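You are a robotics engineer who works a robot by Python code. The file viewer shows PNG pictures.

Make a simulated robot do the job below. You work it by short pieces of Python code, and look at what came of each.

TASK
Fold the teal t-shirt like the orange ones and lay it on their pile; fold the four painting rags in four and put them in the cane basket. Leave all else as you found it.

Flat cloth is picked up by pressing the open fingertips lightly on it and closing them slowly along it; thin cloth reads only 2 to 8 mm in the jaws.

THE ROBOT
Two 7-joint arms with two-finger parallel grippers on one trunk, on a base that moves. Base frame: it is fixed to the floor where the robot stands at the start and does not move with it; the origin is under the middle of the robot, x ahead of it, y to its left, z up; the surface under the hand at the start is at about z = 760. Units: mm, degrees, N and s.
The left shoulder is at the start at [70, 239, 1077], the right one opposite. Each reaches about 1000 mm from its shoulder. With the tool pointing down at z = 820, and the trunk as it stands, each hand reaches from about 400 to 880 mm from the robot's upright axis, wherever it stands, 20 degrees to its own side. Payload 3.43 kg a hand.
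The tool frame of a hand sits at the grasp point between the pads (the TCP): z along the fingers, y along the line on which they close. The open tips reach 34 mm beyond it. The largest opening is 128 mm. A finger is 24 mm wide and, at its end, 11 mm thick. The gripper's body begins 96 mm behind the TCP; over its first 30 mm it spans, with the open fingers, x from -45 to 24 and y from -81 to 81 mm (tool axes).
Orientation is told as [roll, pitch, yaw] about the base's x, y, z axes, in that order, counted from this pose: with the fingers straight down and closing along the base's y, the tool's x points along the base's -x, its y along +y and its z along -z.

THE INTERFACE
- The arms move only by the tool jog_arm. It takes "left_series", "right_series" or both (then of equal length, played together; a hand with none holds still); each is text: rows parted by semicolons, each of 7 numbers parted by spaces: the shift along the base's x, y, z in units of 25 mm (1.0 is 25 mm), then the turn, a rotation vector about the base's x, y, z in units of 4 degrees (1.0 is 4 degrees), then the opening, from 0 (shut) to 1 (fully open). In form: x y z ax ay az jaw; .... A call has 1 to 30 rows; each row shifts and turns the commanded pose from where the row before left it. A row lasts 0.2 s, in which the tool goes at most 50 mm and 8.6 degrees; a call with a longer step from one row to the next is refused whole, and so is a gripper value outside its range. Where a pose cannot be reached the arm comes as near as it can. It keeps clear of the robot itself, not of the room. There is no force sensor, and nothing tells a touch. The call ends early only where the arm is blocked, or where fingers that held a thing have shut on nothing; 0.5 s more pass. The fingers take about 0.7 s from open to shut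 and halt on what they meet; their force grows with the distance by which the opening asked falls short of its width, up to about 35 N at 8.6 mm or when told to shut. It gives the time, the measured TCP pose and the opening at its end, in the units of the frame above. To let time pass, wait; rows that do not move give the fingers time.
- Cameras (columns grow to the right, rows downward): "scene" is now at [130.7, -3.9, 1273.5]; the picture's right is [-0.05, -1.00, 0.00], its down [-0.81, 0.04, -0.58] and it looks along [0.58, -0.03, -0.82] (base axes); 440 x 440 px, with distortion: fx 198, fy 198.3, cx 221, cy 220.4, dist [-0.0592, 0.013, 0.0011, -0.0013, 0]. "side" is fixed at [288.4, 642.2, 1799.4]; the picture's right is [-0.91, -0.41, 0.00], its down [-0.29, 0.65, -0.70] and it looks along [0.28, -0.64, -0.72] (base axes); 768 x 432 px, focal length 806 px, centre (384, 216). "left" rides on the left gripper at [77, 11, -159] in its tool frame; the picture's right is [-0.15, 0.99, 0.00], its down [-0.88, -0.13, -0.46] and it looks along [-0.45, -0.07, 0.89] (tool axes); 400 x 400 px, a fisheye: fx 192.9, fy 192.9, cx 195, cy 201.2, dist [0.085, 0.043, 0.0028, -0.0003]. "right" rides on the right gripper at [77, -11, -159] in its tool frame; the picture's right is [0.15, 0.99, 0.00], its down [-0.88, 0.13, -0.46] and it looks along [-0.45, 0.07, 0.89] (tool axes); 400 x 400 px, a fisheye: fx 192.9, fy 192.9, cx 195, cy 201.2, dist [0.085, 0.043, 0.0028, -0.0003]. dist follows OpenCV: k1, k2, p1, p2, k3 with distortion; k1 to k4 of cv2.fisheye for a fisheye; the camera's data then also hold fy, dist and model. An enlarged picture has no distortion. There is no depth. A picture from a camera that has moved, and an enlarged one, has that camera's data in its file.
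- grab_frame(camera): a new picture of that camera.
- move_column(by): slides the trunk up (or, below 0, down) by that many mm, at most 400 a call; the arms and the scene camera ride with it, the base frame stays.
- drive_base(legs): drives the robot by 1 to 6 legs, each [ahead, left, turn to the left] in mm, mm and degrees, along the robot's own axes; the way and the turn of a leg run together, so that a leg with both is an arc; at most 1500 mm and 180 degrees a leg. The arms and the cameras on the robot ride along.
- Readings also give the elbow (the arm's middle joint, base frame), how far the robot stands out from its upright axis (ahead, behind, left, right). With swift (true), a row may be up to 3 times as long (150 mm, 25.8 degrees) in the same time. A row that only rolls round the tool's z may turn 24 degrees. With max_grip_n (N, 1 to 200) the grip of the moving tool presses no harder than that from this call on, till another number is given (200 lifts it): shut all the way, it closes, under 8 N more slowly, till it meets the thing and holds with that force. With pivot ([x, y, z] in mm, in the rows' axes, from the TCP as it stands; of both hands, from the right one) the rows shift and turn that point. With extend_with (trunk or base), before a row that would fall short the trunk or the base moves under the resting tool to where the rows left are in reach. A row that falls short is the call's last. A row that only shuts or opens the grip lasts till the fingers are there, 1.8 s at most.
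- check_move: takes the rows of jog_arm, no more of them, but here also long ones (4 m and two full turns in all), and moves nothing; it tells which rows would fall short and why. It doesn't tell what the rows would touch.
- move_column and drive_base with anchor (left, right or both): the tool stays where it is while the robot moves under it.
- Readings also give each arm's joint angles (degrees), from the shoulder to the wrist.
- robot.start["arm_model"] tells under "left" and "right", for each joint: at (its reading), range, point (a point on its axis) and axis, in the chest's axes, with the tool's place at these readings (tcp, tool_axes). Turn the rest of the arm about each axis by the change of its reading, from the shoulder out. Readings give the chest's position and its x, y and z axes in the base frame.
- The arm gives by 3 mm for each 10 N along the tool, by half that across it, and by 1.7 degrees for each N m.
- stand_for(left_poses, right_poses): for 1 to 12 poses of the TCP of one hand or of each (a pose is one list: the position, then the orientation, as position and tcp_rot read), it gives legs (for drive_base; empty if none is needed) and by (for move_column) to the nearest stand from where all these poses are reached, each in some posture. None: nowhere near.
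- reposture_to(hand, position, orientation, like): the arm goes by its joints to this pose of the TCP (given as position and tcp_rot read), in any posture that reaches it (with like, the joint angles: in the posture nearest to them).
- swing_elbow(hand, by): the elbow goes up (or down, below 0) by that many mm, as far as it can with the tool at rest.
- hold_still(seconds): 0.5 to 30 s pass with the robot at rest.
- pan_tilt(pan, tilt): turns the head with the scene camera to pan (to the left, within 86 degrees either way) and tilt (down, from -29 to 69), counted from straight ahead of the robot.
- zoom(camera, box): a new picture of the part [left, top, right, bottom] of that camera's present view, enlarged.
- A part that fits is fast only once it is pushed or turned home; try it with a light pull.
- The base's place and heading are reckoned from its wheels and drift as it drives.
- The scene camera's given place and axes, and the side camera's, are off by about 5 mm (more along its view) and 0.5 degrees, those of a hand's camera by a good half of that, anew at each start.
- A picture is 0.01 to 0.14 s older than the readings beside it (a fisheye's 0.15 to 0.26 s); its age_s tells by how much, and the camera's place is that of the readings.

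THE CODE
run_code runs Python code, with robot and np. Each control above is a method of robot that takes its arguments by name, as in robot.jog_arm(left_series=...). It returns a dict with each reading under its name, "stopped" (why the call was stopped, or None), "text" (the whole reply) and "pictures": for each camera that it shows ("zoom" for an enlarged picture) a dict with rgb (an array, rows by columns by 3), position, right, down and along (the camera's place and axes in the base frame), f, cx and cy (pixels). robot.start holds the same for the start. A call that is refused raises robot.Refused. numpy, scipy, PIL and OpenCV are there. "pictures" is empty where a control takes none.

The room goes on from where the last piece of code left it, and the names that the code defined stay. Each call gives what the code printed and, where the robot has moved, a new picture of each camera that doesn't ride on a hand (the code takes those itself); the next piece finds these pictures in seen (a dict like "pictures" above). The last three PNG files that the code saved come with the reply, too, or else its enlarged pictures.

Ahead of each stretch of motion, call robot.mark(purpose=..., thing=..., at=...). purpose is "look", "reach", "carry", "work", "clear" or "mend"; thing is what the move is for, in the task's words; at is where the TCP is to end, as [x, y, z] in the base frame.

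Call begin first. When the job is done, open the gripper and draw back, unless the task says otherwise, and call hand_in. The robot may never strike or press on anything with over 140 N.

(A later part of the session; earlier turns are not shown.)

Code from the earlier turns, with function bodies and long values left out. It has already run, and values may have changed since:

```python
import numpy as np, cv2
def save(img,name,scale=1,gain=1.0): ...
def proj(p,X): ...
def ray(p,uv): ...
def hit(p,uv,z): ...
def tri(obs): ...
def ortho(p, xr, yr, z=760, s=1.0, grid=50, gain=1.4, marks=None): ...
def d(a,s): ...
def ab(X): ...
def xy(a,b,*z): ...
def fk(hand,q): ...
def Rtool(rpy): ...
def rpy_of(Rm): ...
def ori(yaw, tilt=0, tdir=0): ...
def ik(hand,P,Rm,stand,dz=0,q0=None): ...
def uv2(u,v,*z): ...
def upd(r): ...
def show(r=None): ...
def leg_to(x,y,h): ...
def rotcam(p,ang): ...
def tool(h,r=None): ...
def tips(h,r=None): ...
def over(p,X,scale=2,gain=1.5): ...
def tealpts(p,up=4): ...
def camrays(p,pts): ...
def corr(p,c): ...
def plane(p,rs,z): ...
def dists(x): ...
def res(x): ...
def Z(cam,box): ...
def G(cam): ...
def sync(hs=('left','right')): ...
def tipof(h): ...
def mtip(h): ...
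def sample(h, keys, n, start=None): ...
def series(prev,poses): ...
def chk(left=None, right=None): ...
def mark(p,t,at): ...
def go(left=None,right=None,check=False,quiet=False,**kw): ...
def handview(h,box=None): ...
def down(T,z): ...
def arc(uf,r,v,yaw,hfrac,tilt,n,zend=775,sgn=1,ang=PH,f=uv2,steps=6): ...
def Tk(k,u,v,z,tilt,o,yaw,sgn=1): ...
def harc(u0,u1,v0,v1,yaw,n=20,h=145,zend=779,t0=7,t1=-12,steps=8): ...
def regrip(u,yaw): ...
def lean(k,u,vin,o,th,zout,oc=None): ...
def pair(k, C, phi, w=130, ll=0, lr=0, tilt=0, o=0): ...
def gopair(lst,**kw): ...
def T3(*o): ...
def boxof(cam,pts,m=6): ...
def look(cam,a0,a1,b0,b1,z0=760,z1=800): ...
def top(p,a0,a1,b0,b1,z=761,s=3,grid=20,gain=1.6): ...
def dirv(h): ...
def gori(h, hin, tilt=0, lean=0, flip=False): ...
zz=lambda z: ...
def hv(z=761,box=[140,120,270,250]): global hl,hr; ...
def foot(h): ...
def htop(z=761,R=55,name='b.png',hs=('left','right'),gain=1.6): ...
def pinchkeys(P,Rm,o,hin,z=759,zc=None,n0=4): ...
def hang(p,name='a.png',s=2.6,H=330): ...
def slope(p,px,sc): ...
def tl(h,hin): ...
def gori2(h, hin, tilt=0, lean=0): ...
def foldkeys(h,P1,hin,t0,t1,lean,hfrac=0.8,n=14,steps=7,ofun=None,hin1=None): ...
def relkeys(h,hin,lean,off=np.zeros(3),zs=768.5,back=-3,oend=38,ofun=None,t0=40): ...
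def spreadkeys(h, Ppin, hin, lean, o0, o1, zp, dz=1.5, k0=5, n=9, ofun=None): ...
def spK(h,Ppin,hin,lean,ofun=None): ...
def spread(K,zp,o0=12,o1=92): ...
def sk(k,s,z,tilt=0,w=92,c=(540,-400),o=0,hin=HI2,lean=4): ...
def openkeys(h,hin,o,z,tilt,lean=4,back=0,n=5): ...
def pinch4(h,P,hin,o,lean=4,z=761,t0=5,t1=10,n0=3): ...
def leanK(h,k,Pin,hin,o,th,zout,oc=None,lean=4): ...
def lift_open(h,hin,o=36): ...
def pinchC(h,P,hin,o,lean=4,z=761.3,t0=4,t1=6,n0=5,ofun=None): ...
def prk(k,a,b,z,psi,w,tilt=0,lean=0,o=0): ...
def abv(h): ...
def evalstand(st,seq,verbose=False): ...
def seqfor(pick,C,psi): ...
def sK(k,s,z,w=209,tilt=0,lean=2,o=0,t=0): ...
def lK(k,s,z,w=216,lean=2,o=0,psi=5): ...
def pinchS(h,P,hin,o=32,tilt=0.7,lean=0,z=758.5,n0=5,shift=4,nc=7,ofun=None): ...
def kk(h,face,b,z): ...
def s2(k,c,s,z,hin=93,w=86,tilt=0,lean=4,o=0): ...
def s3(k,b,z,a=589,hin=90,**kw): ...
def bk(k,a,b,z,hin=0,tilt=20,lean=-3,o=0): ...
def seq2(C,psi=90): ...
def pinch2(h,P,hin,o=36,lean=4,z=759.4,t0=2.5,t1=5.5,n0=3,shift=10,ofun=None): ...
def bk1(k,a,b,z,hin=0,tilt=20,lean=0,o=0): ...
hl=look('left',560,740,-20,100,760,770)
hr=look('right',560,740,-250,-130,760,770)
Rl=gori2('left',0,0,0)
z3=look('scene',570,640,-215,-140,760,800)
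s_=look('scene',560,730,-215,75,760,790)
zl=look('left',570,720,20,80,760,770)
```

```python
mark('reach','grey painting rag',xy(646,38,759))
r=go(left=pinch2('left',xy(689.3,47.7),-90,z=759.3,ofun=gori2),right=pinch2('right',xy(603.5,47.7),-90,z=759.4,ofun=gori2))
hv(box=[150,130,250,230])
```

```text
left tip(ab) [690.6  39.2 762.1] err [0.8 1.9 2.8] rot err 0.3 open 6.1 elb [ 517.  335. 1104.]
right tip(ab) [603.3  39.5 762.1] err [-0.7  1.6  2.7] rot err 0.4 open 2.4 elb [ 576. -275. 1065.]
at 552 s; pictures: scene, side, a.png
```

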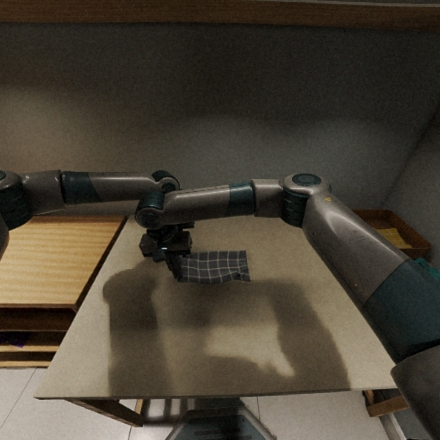

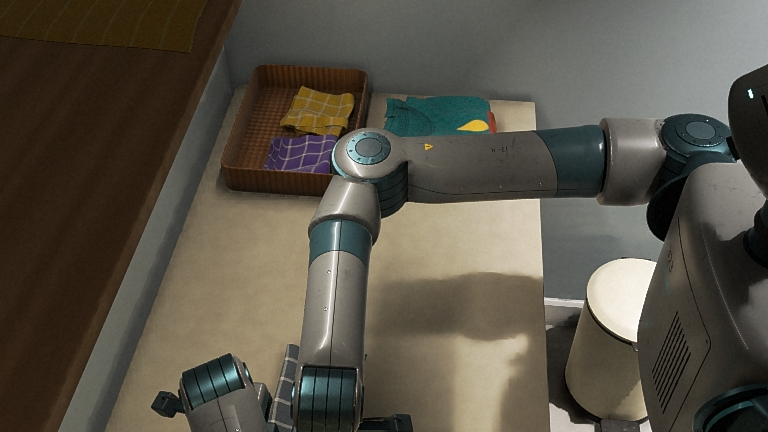

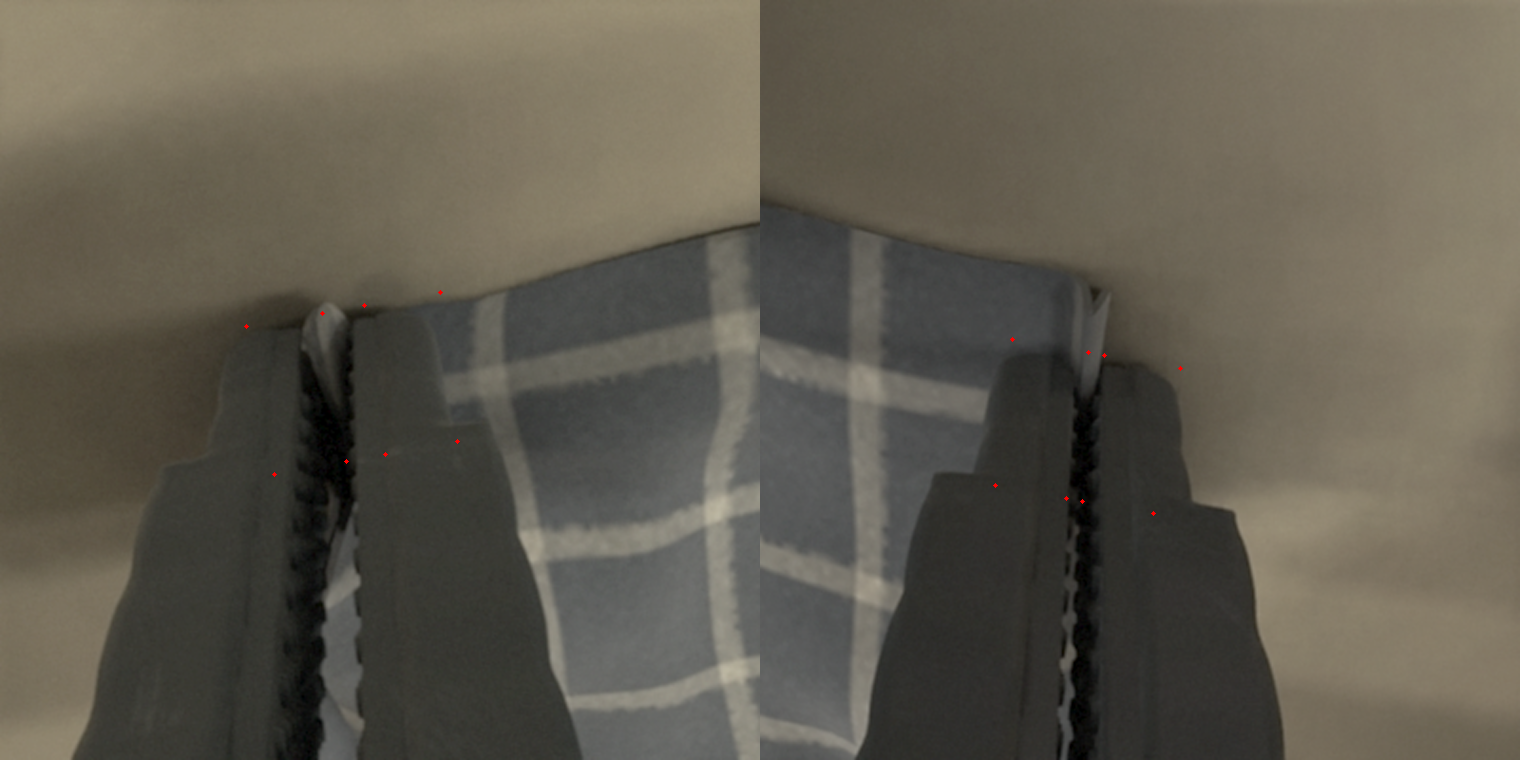

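```python
mark('work','grey painting rag',xy(646,-160,771))
gopair([s3(2,36,772,a=646.5,tilt=-4.5),s3(6,5,812,a=646.5,tilt=-2)])
hv(764,box=[120,110,290,280])
s_=look('scene',560,730,-215,75,760,820); save(s_['rgb'],'c.png',scale=2.2,gain=1.9)
```

```text
left tip(ab) [689.5   4.1 812.6] err [ 0.3 -0.8  0.6] rot err 0.2 open 2.9 elb [ 528.  298. 1139.]
right tip(ab) [603.7   4.7 811.5] err [ 0.3 -0.2 -0.5] rot err 0.3 open 2.4 elb [ 579. -323. 1090.]
at 554 s; pictures: scene, side, a.png, c.png
```

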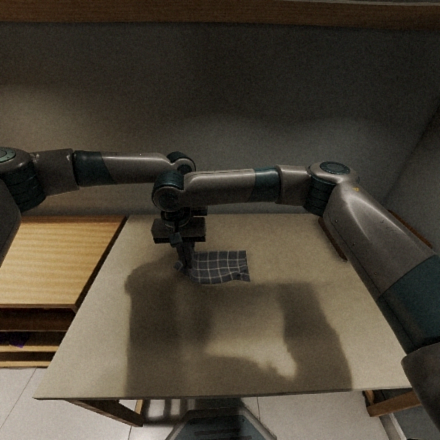

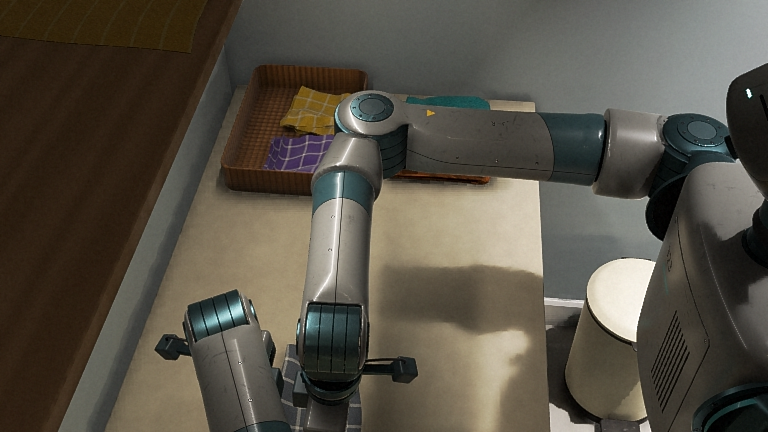

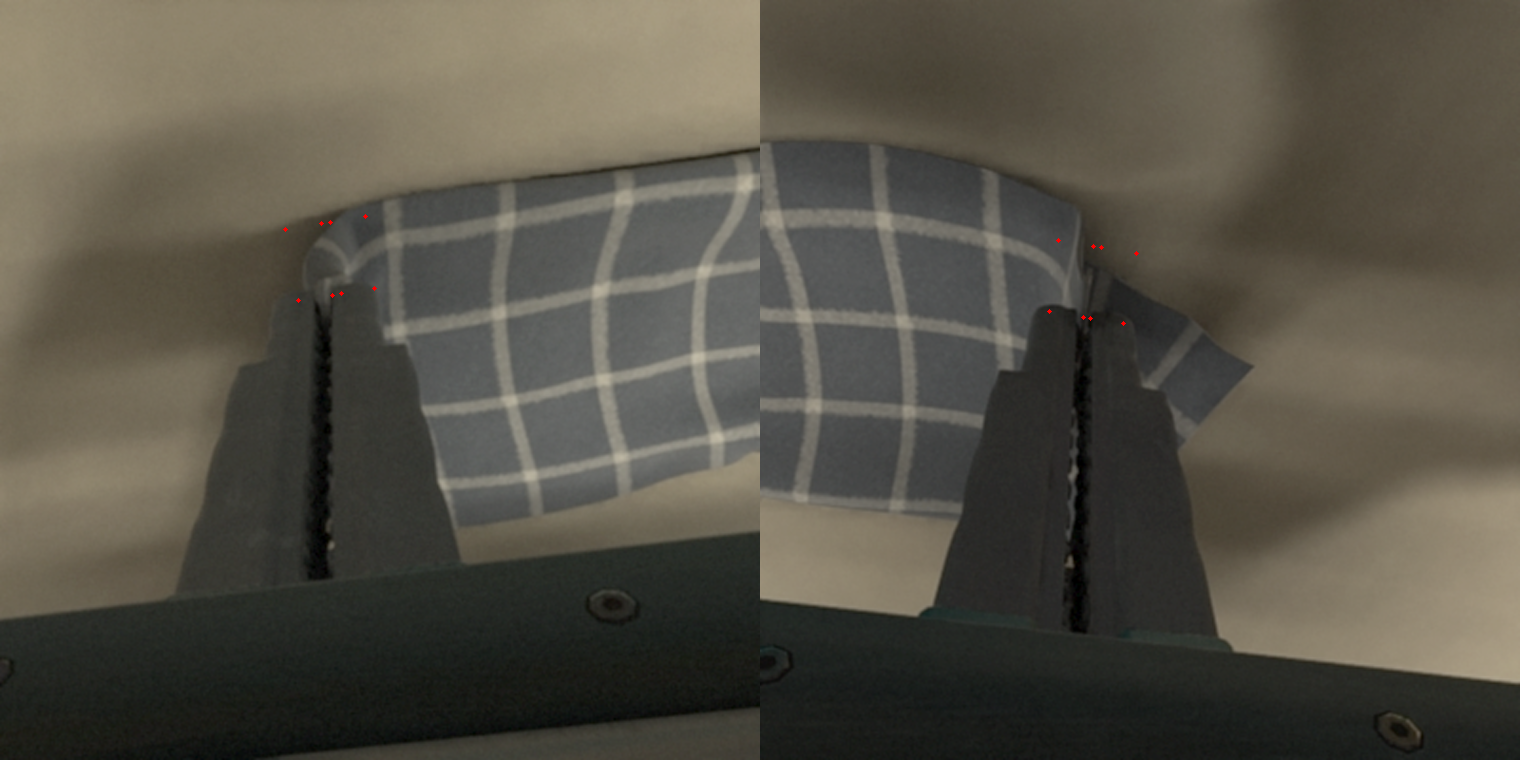

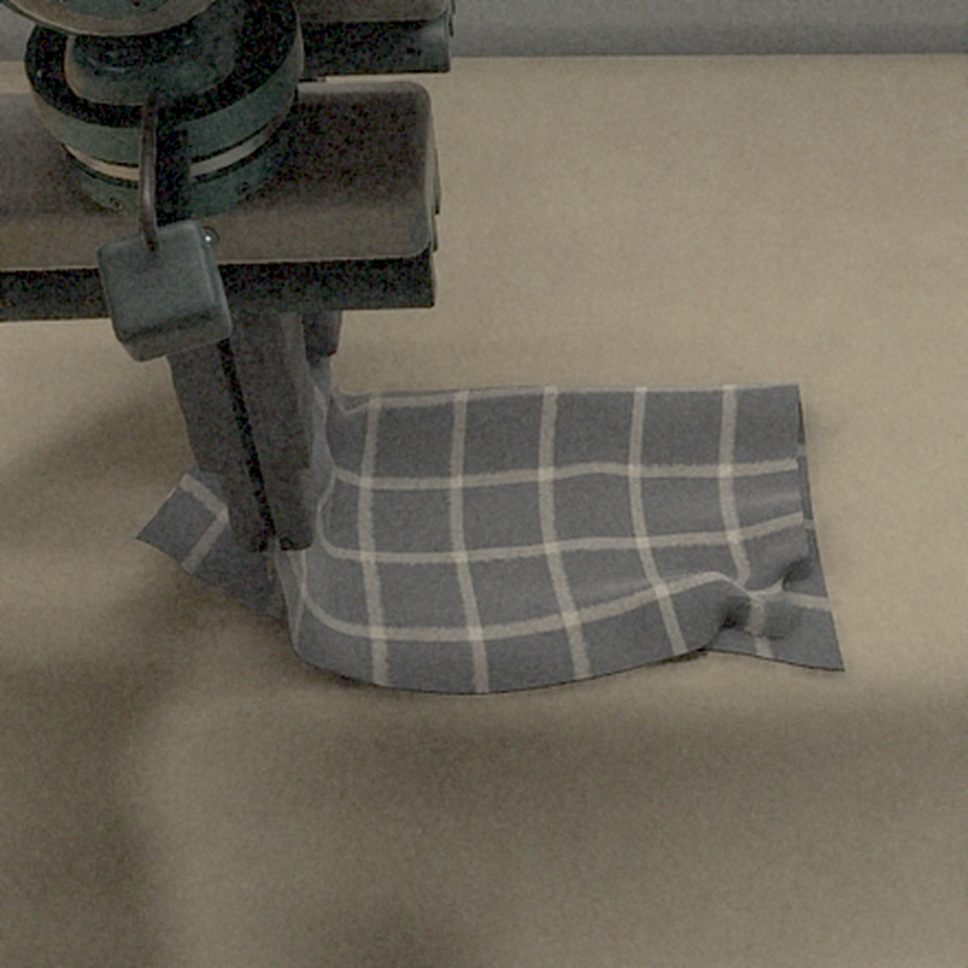

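```python
mark('mend','grey painting rag',xy(612,48,780))
go(left=[(4,xy(689.5,34,776),gori2('left',-90,4,8),0),(7,xy(689.5,40,765),gori2('left',-90,4,11),0),(15,None,None,0)],
   right=[(4,xy(603.5,34,776),gori2('right',-90,4,3),0),(7,xy(603.5,39,763),gori2('right',-90,3,1.5),0),(12,xy(603.5,53,763),gori2('right',-90,1,1.5),36),(15,xy(610,49,782),None,36)])
hv(762); htop(762.5,R=50,gain=1.8)
z3=look('scene',570,700,0,80,760,790); save(z3['rgb'],'c.png',2,2.1)
```

```text
left tip(ab) [689.8  39.6 765.2] err [ 0.4 -0.3  0.2] rot err 0.3 open 2.9 elb [ 526.  315. 1101.]
right tip(ab) [609.6  48.4 781.3] err [-0.1 -0.7 -0.7] rot err 0.3 open 35.9 elb [ 577. -285. 1069.]
at 557 s; pictures: scene, side, a.png, b.png, c.png
```

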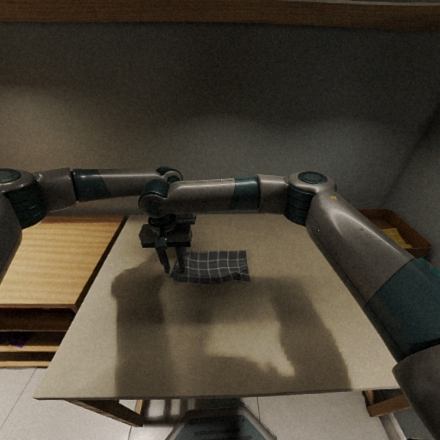

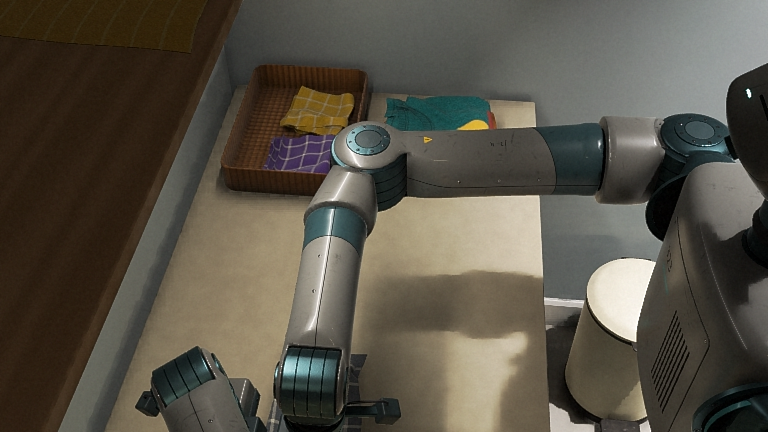

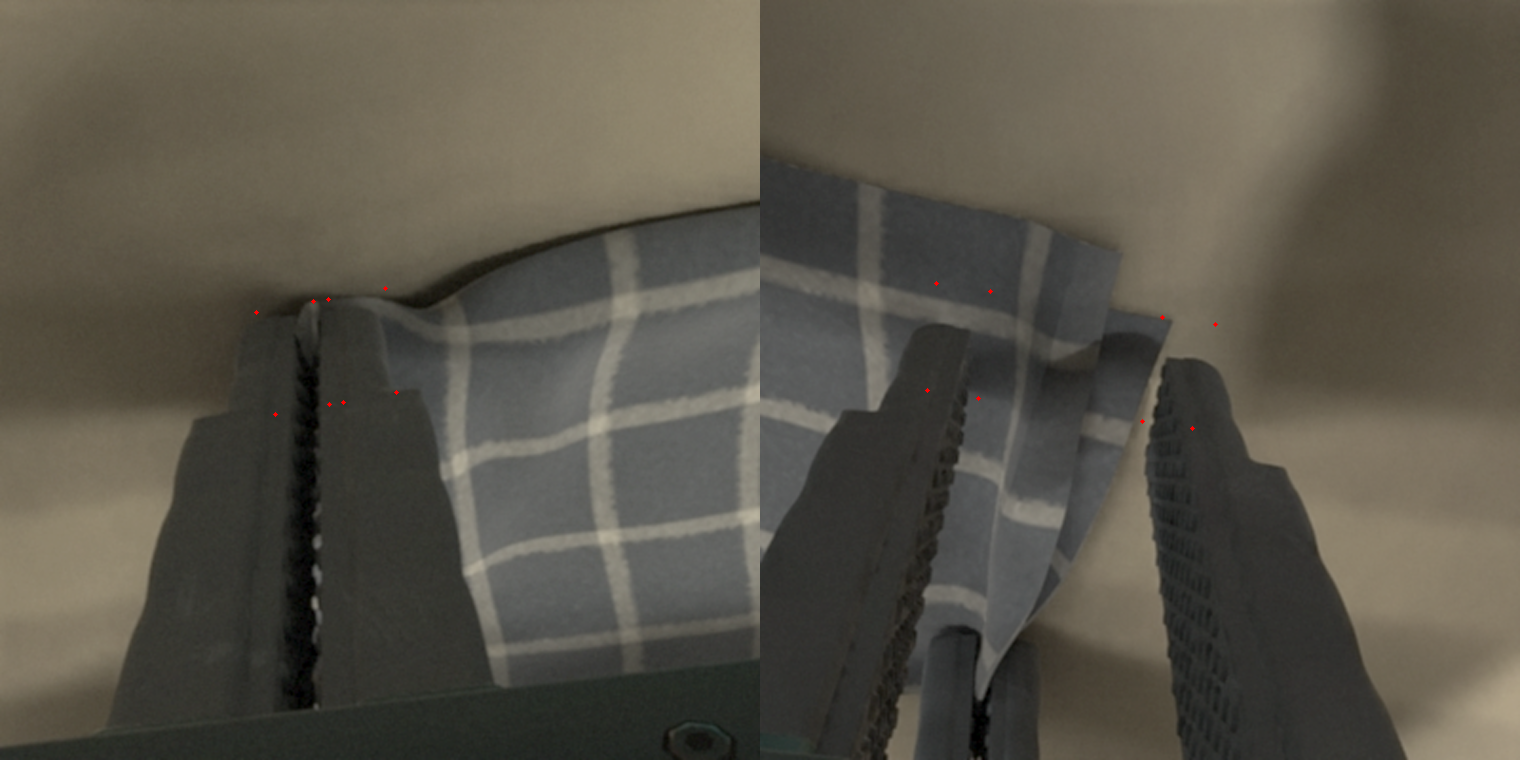

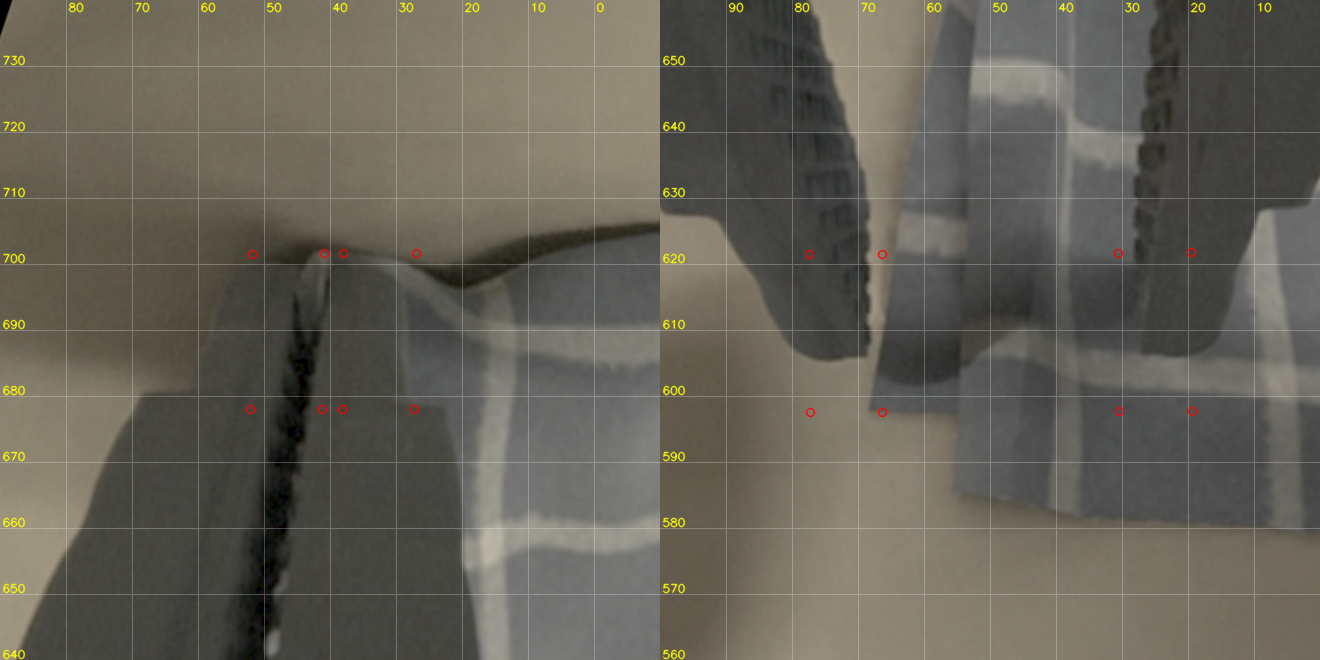

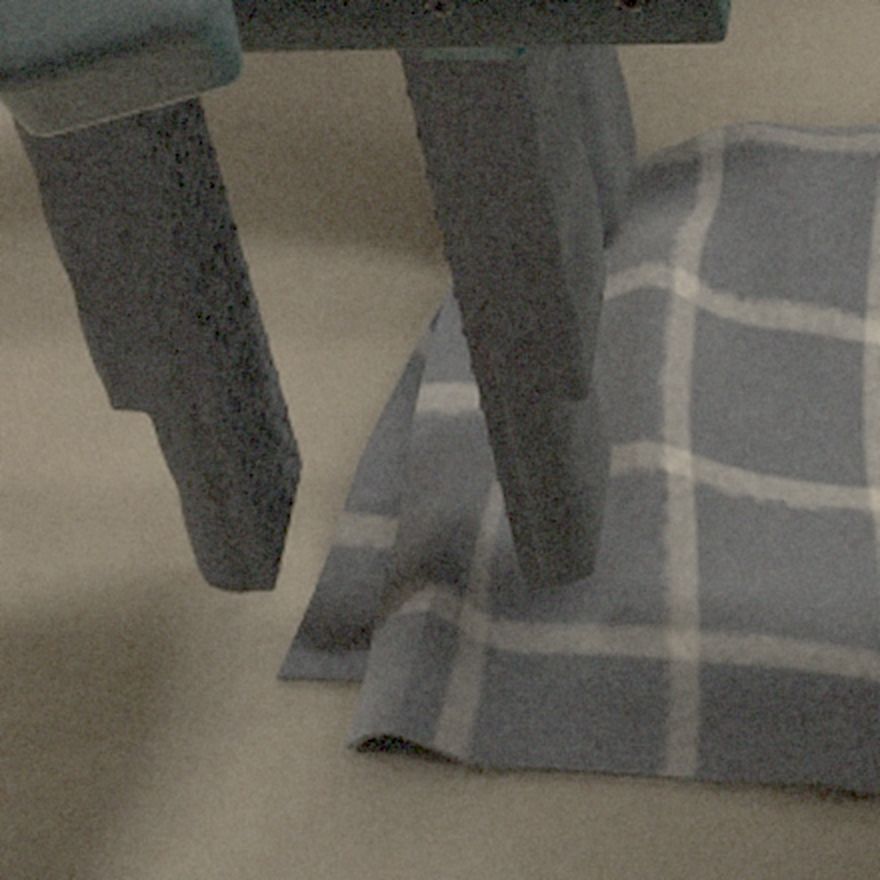

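```python
r=go(right=pinch2('right',xy(614,49.5),-92,o=42,lean=0,z=759.2,t0=2.0,t1=5.0,shift=12,ofun=gori2))
hv(box=[150,130,250,230])
z3=look('scene',570,700,0,80,760,790); save(z3['rgb'],'c.png',2,2.1)
```

```text
right tip(ab) [614.   38.5 761.6] err [0.1 1.1 2.4] rot err 0.2 open 7.4 elb [ 576. -276. 1058.]
at 560 s; pictures: scene, side, a.png, c.png
```

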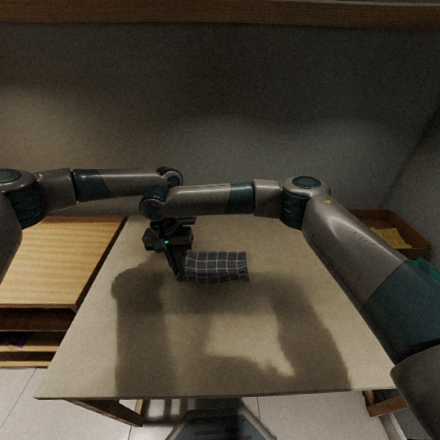

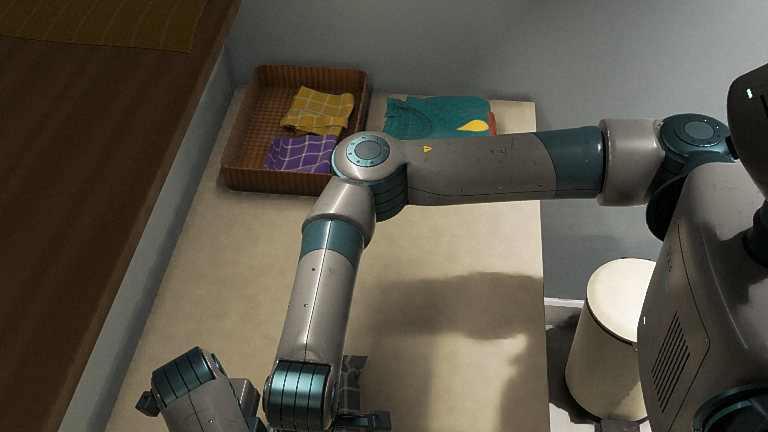

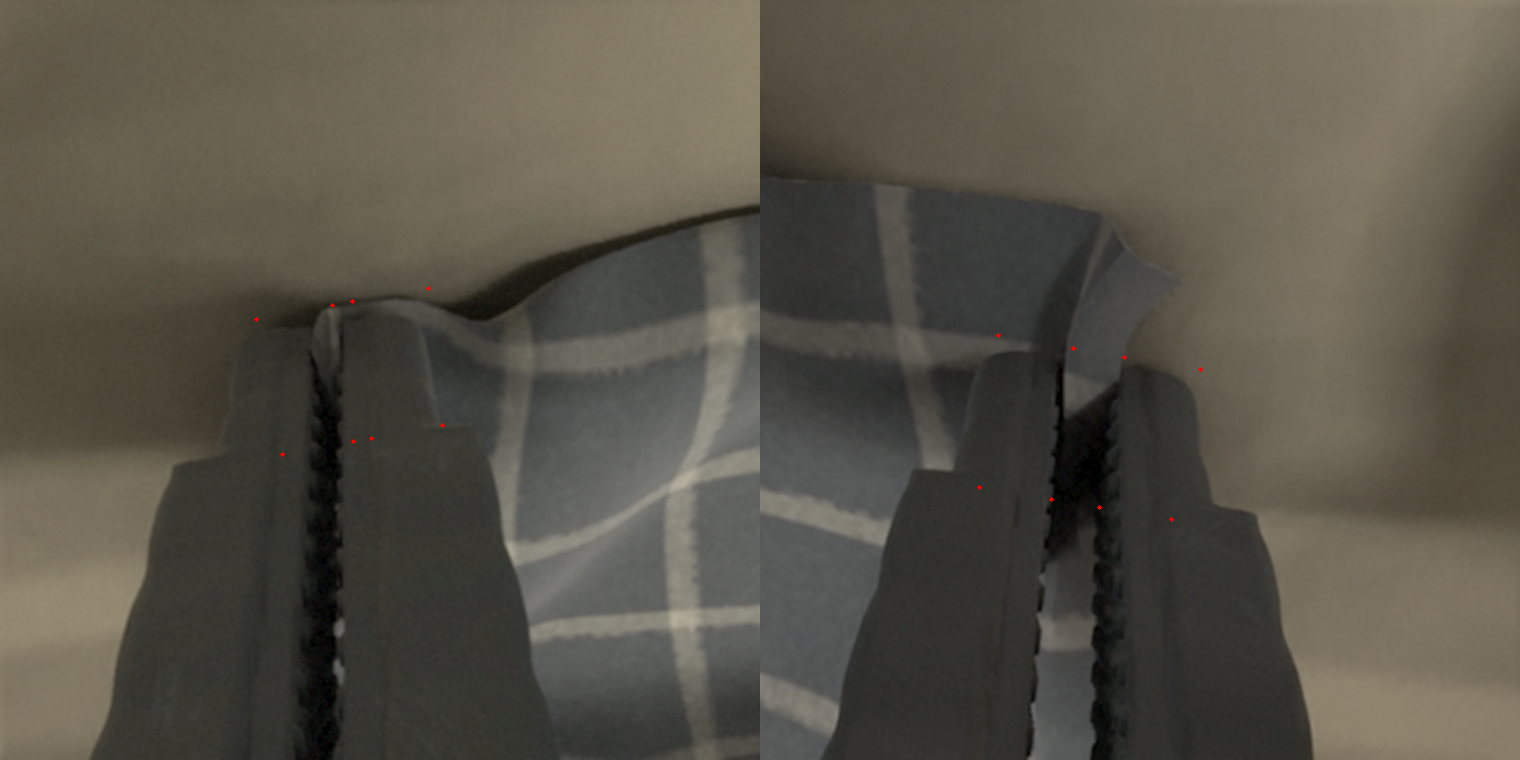

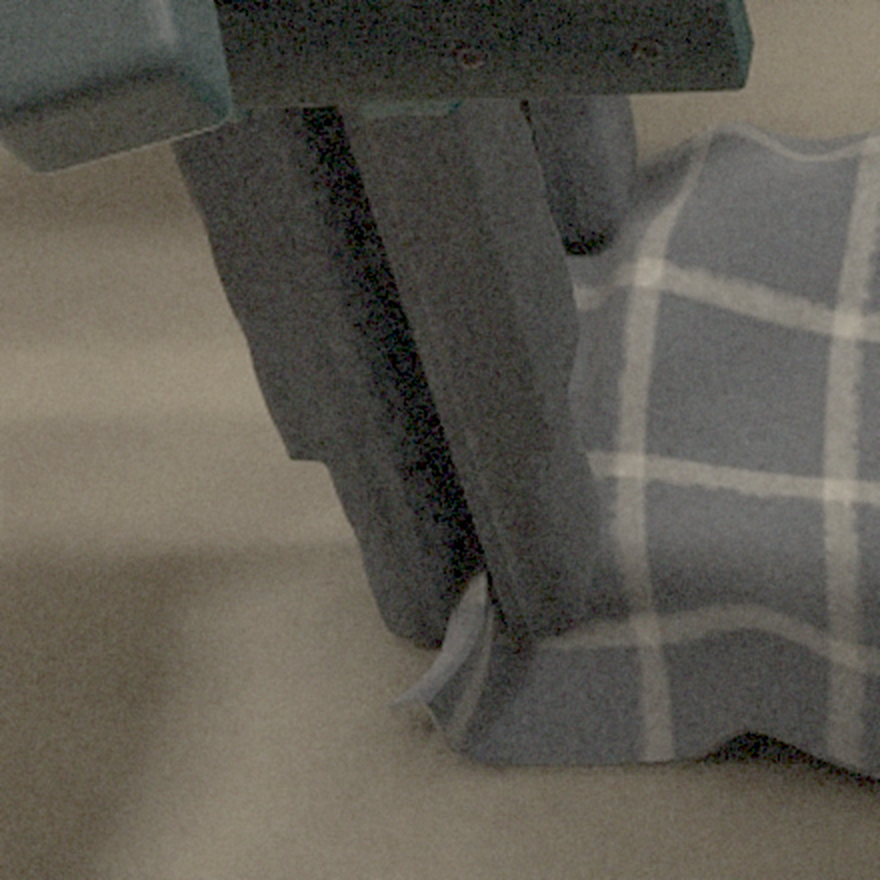

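```python
mark('work','grey painting rag',xy(650,-160,771))
def s4(k,b,z,a=652,tilt=0,o=0,hin=90,w=76):
    C=xy(a,b,z); n=dirv(hin-90)
    return (k,C+n*w/2,gori('left',hin,tilt,9),o),(k,C-n*w/2,gori('right',hin,tilt,2),o)
gopair([s4(2,37,773,tilt=-4.5),s4(6,12,806,tilt=-2)])
hv(764,box=[120,110,290,280])
s_=look('scene',560,730,-100,85,760,820); save(s_['rgb'],'c.png',scale=2.2,gain=1.9)
```

```text
left tip(ab) [689.5  11.  806.3] err [-0.2 -1.1  0.3] rot err 0.3 open 2.9 elb [ 532.  292. 1129.]
right tip(ab) [614.   10.9 806. ] err [ 0.4 -1.   0. ] rot err 0.2 open 3.8 elb [ 579. -317. 1087.]
at 562 s; pictures: scene, side, a.png, c.png
```

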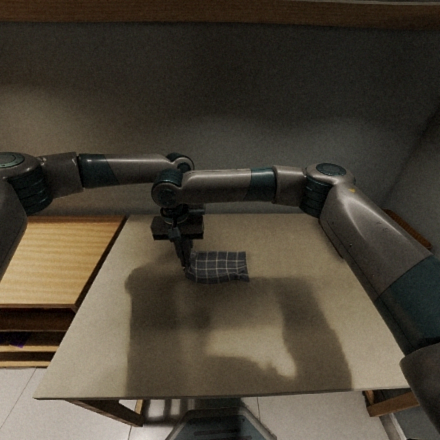

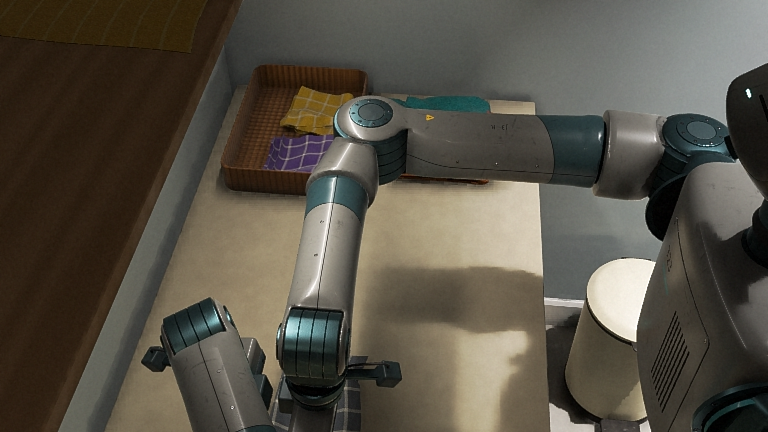

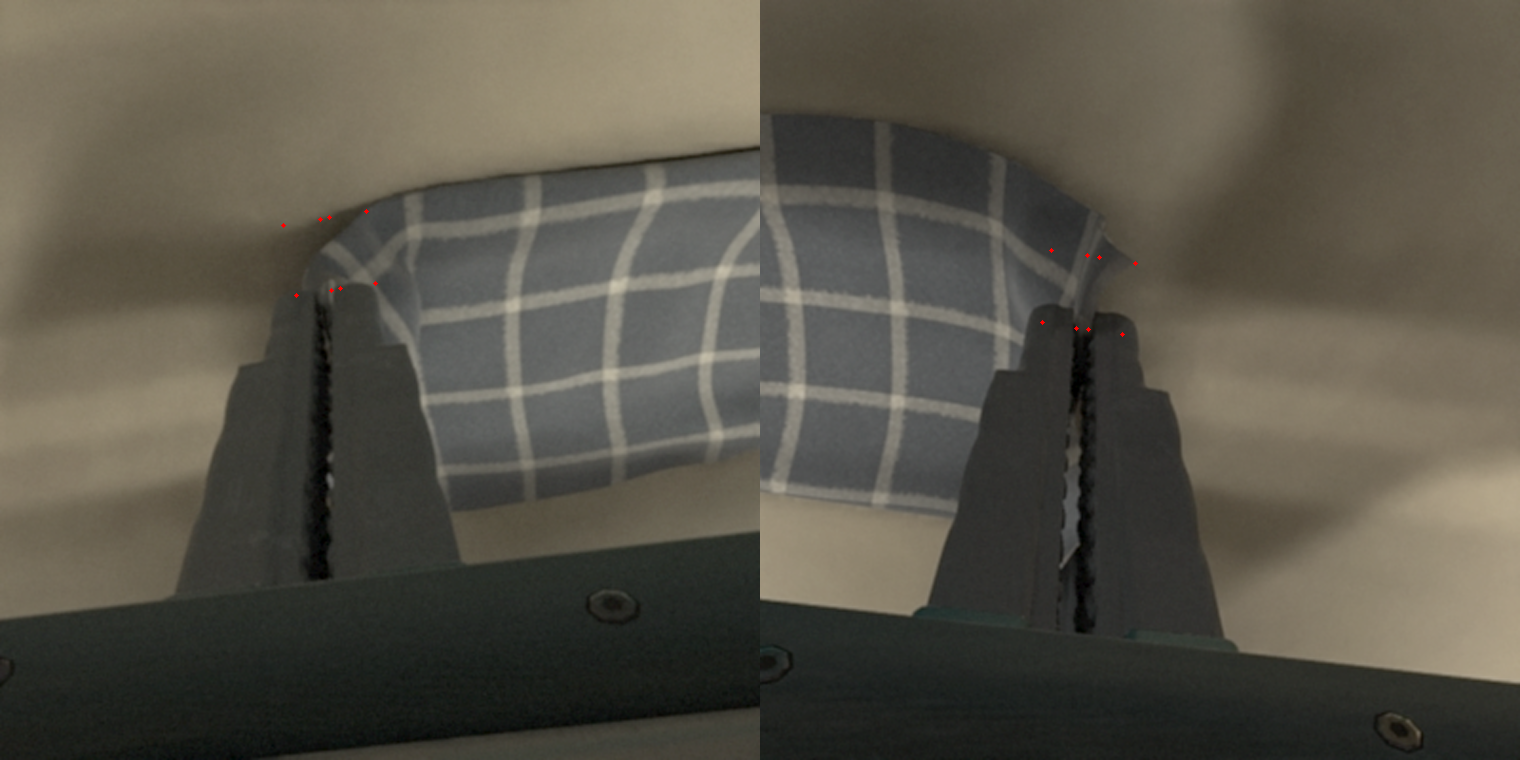

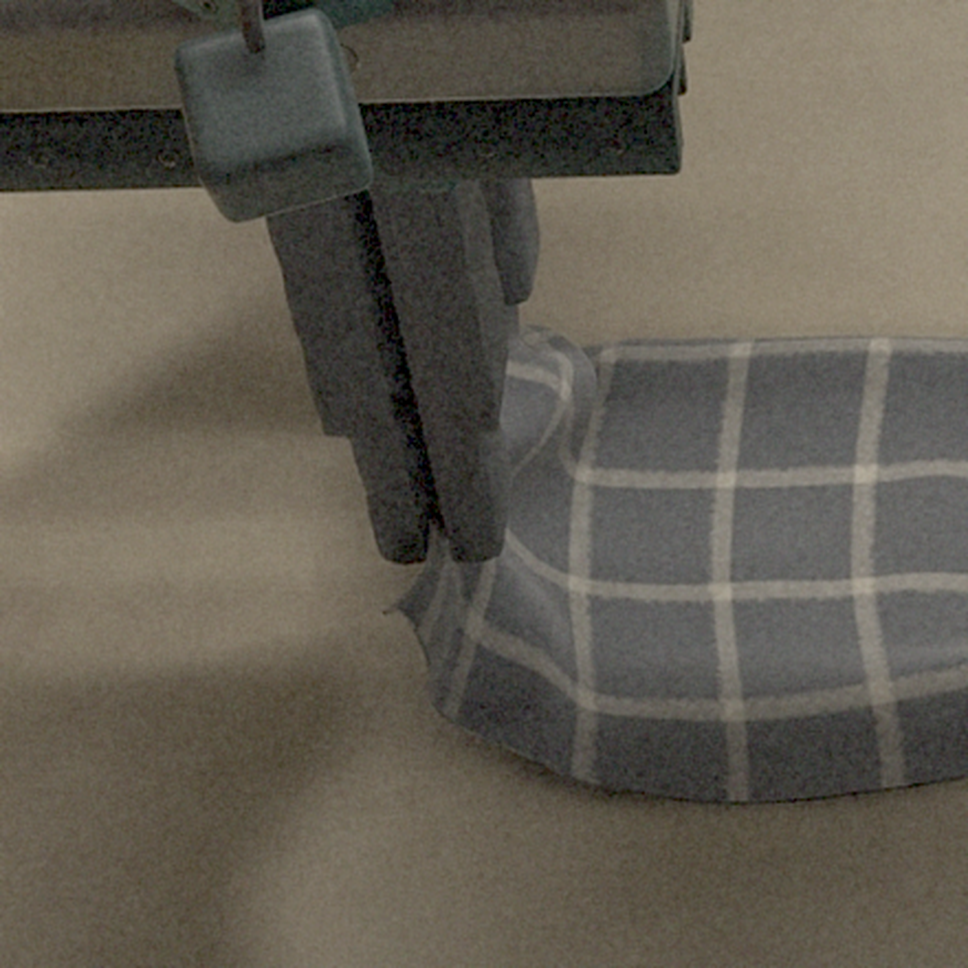

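```python
gopair([s4(3.5,-27,843,a=651.5),s4(6.5,-69,846,a=651),s4(9.5,-108,816,a=650),s4(12,-137,790,a=649),s4(14.5,-156,772,a=648,tilt=3)])
hv(764,box=[120,110,290,280]); htop(764,R=60,gain=1.8)
s_=look('scene',560,730,-215,-40,760,800); save(s_['rgb'],'c.png',scale=2,gain=1.9)
```

```text
rows 15
left tip(ab) [ 686.  -157.4  773.2] err [ 0.5 -1.3  1.2] rot err 0.2 open 2.9 elb [ 557.  117. 1106.]
right tip(ab) [ 610.2 -157.8  772.3] err [ 0.8 -1.6  0.3] rot err 0.1 open 3.8 elb [ 541. -504. 1056.]
at 565 s; pictures: scene, side, a.png, b.png, c.png
```

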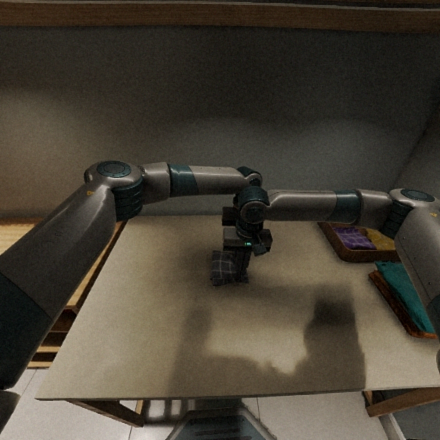

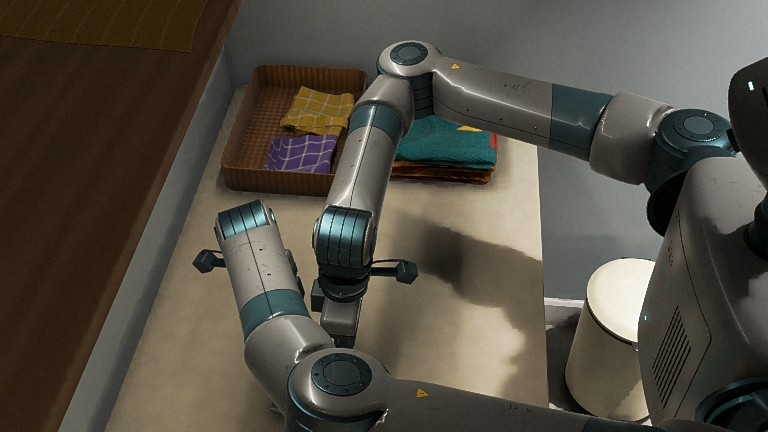

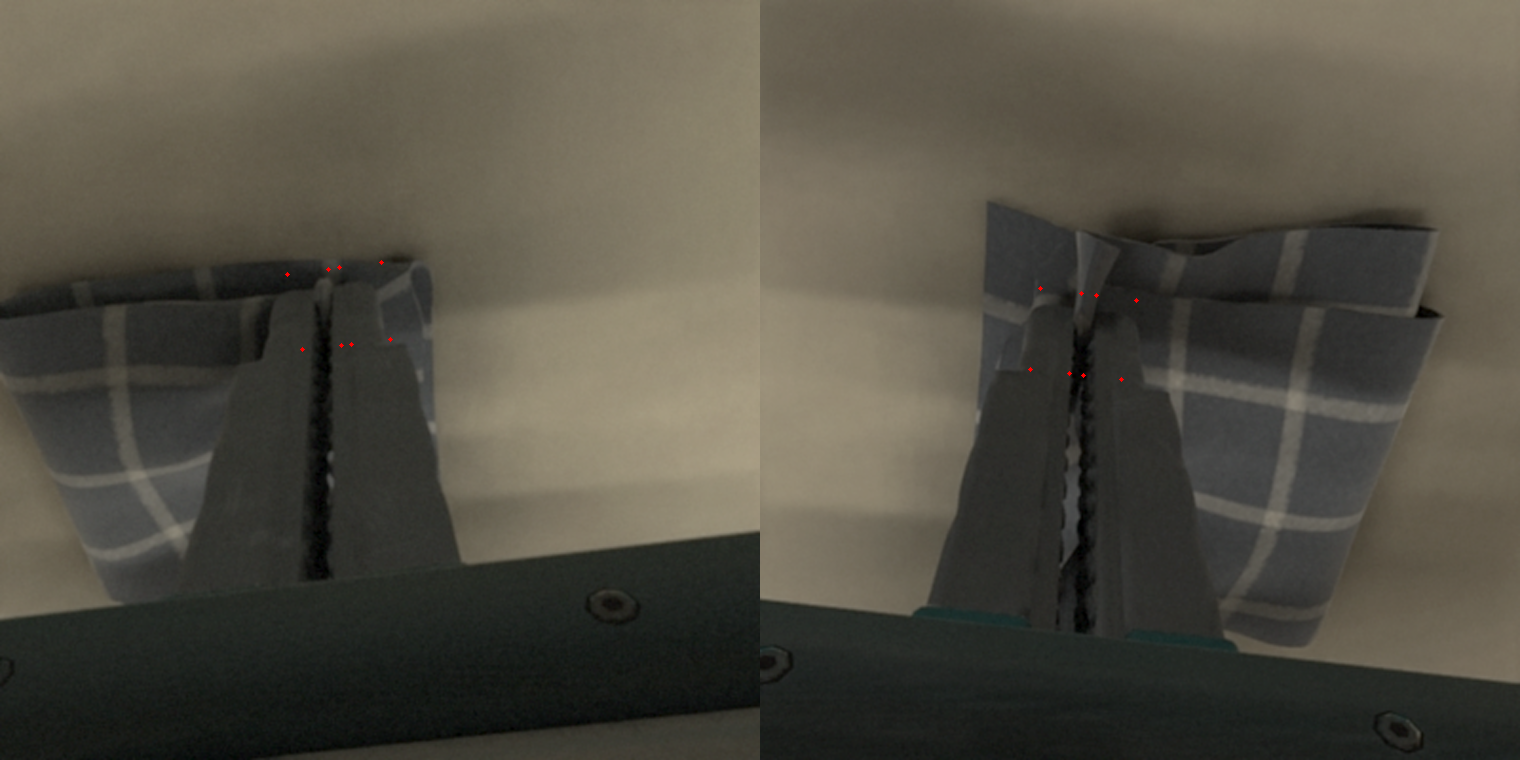

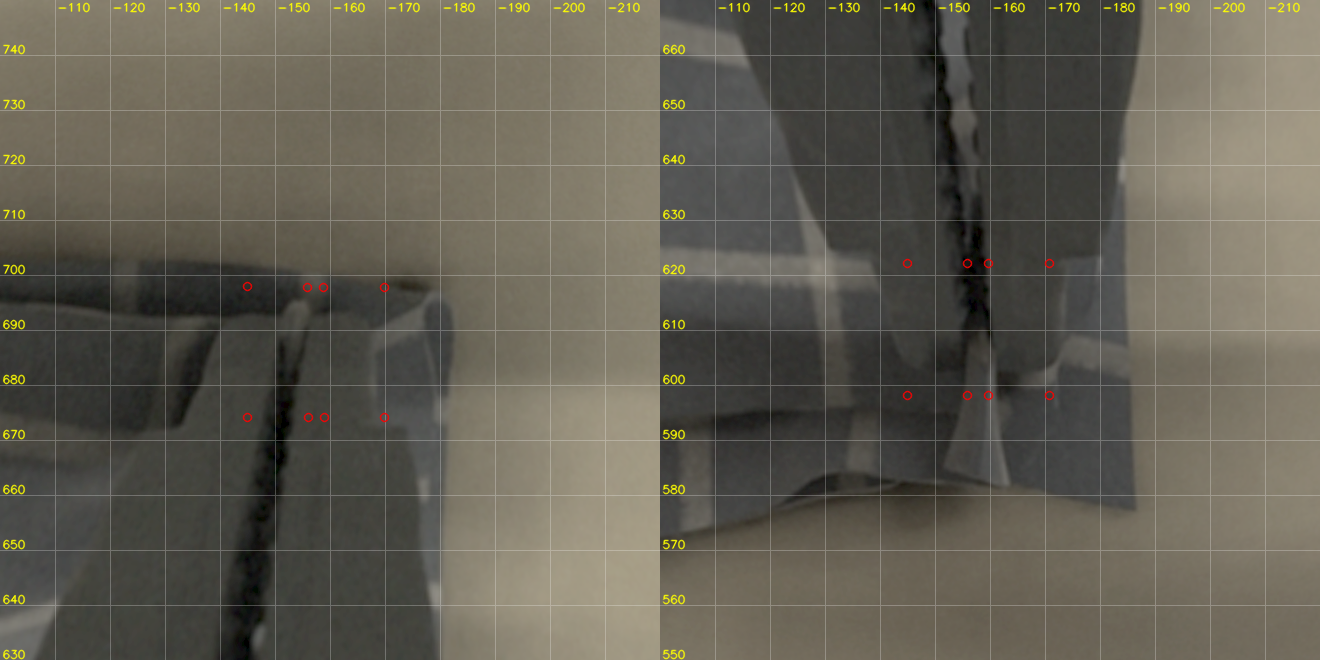

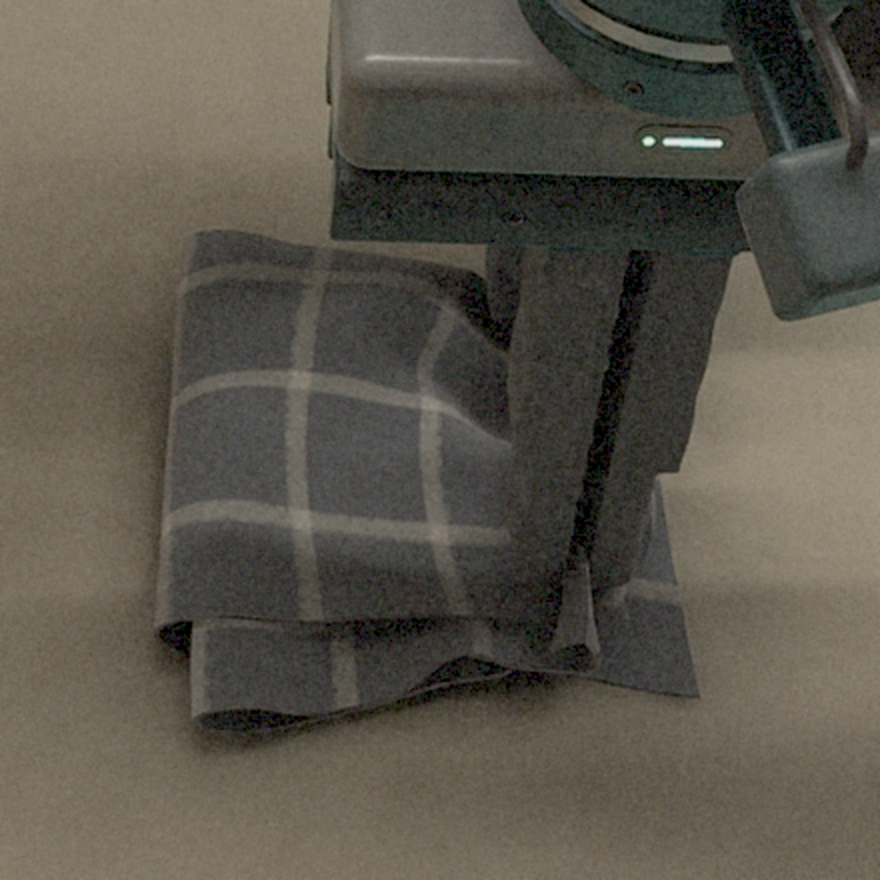

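```python
mark('clear','grey painting rag',xy(648,-210,800))
kw=dict(a=648)
gopair([s4(2,-162,773,tilt=3,**kw),s4(5,-176,773.5,tilt=1,o=36,**kw),s4(10,-205,771.5,tilt=0,o=36,**kw),s4(12,-208,800,tilt=0,o=36,**kw)])
hv(764,box=[90,110,310,290])
s_=look('scene',560,730,-215,-40,760,800); save(s_['rgb'],'c.png',scale=2,gain=1.9)
save(np.hstack([top(q,550,730,-220,-30,z=766,s=3.2,grid=10,gain=1.9) for q in(s_,hl,hr)]),'b.png')
```

```text
left tip(ab) [ 686.7 -207.7  799.7] err [ 0.6  0.4 -0.3] rot err 0.1 open 35.9 elb [ 552.   81. 1114.]
right tip(ab) [ 610.5 -208.4  799.7] err [ 0.6 -0.2 -0.3] rot err 0.2 open 36.1 elb [ 525. -538. 1076.]
at 569 s; pictures: scene, side, a.png, c.png, b.png
```

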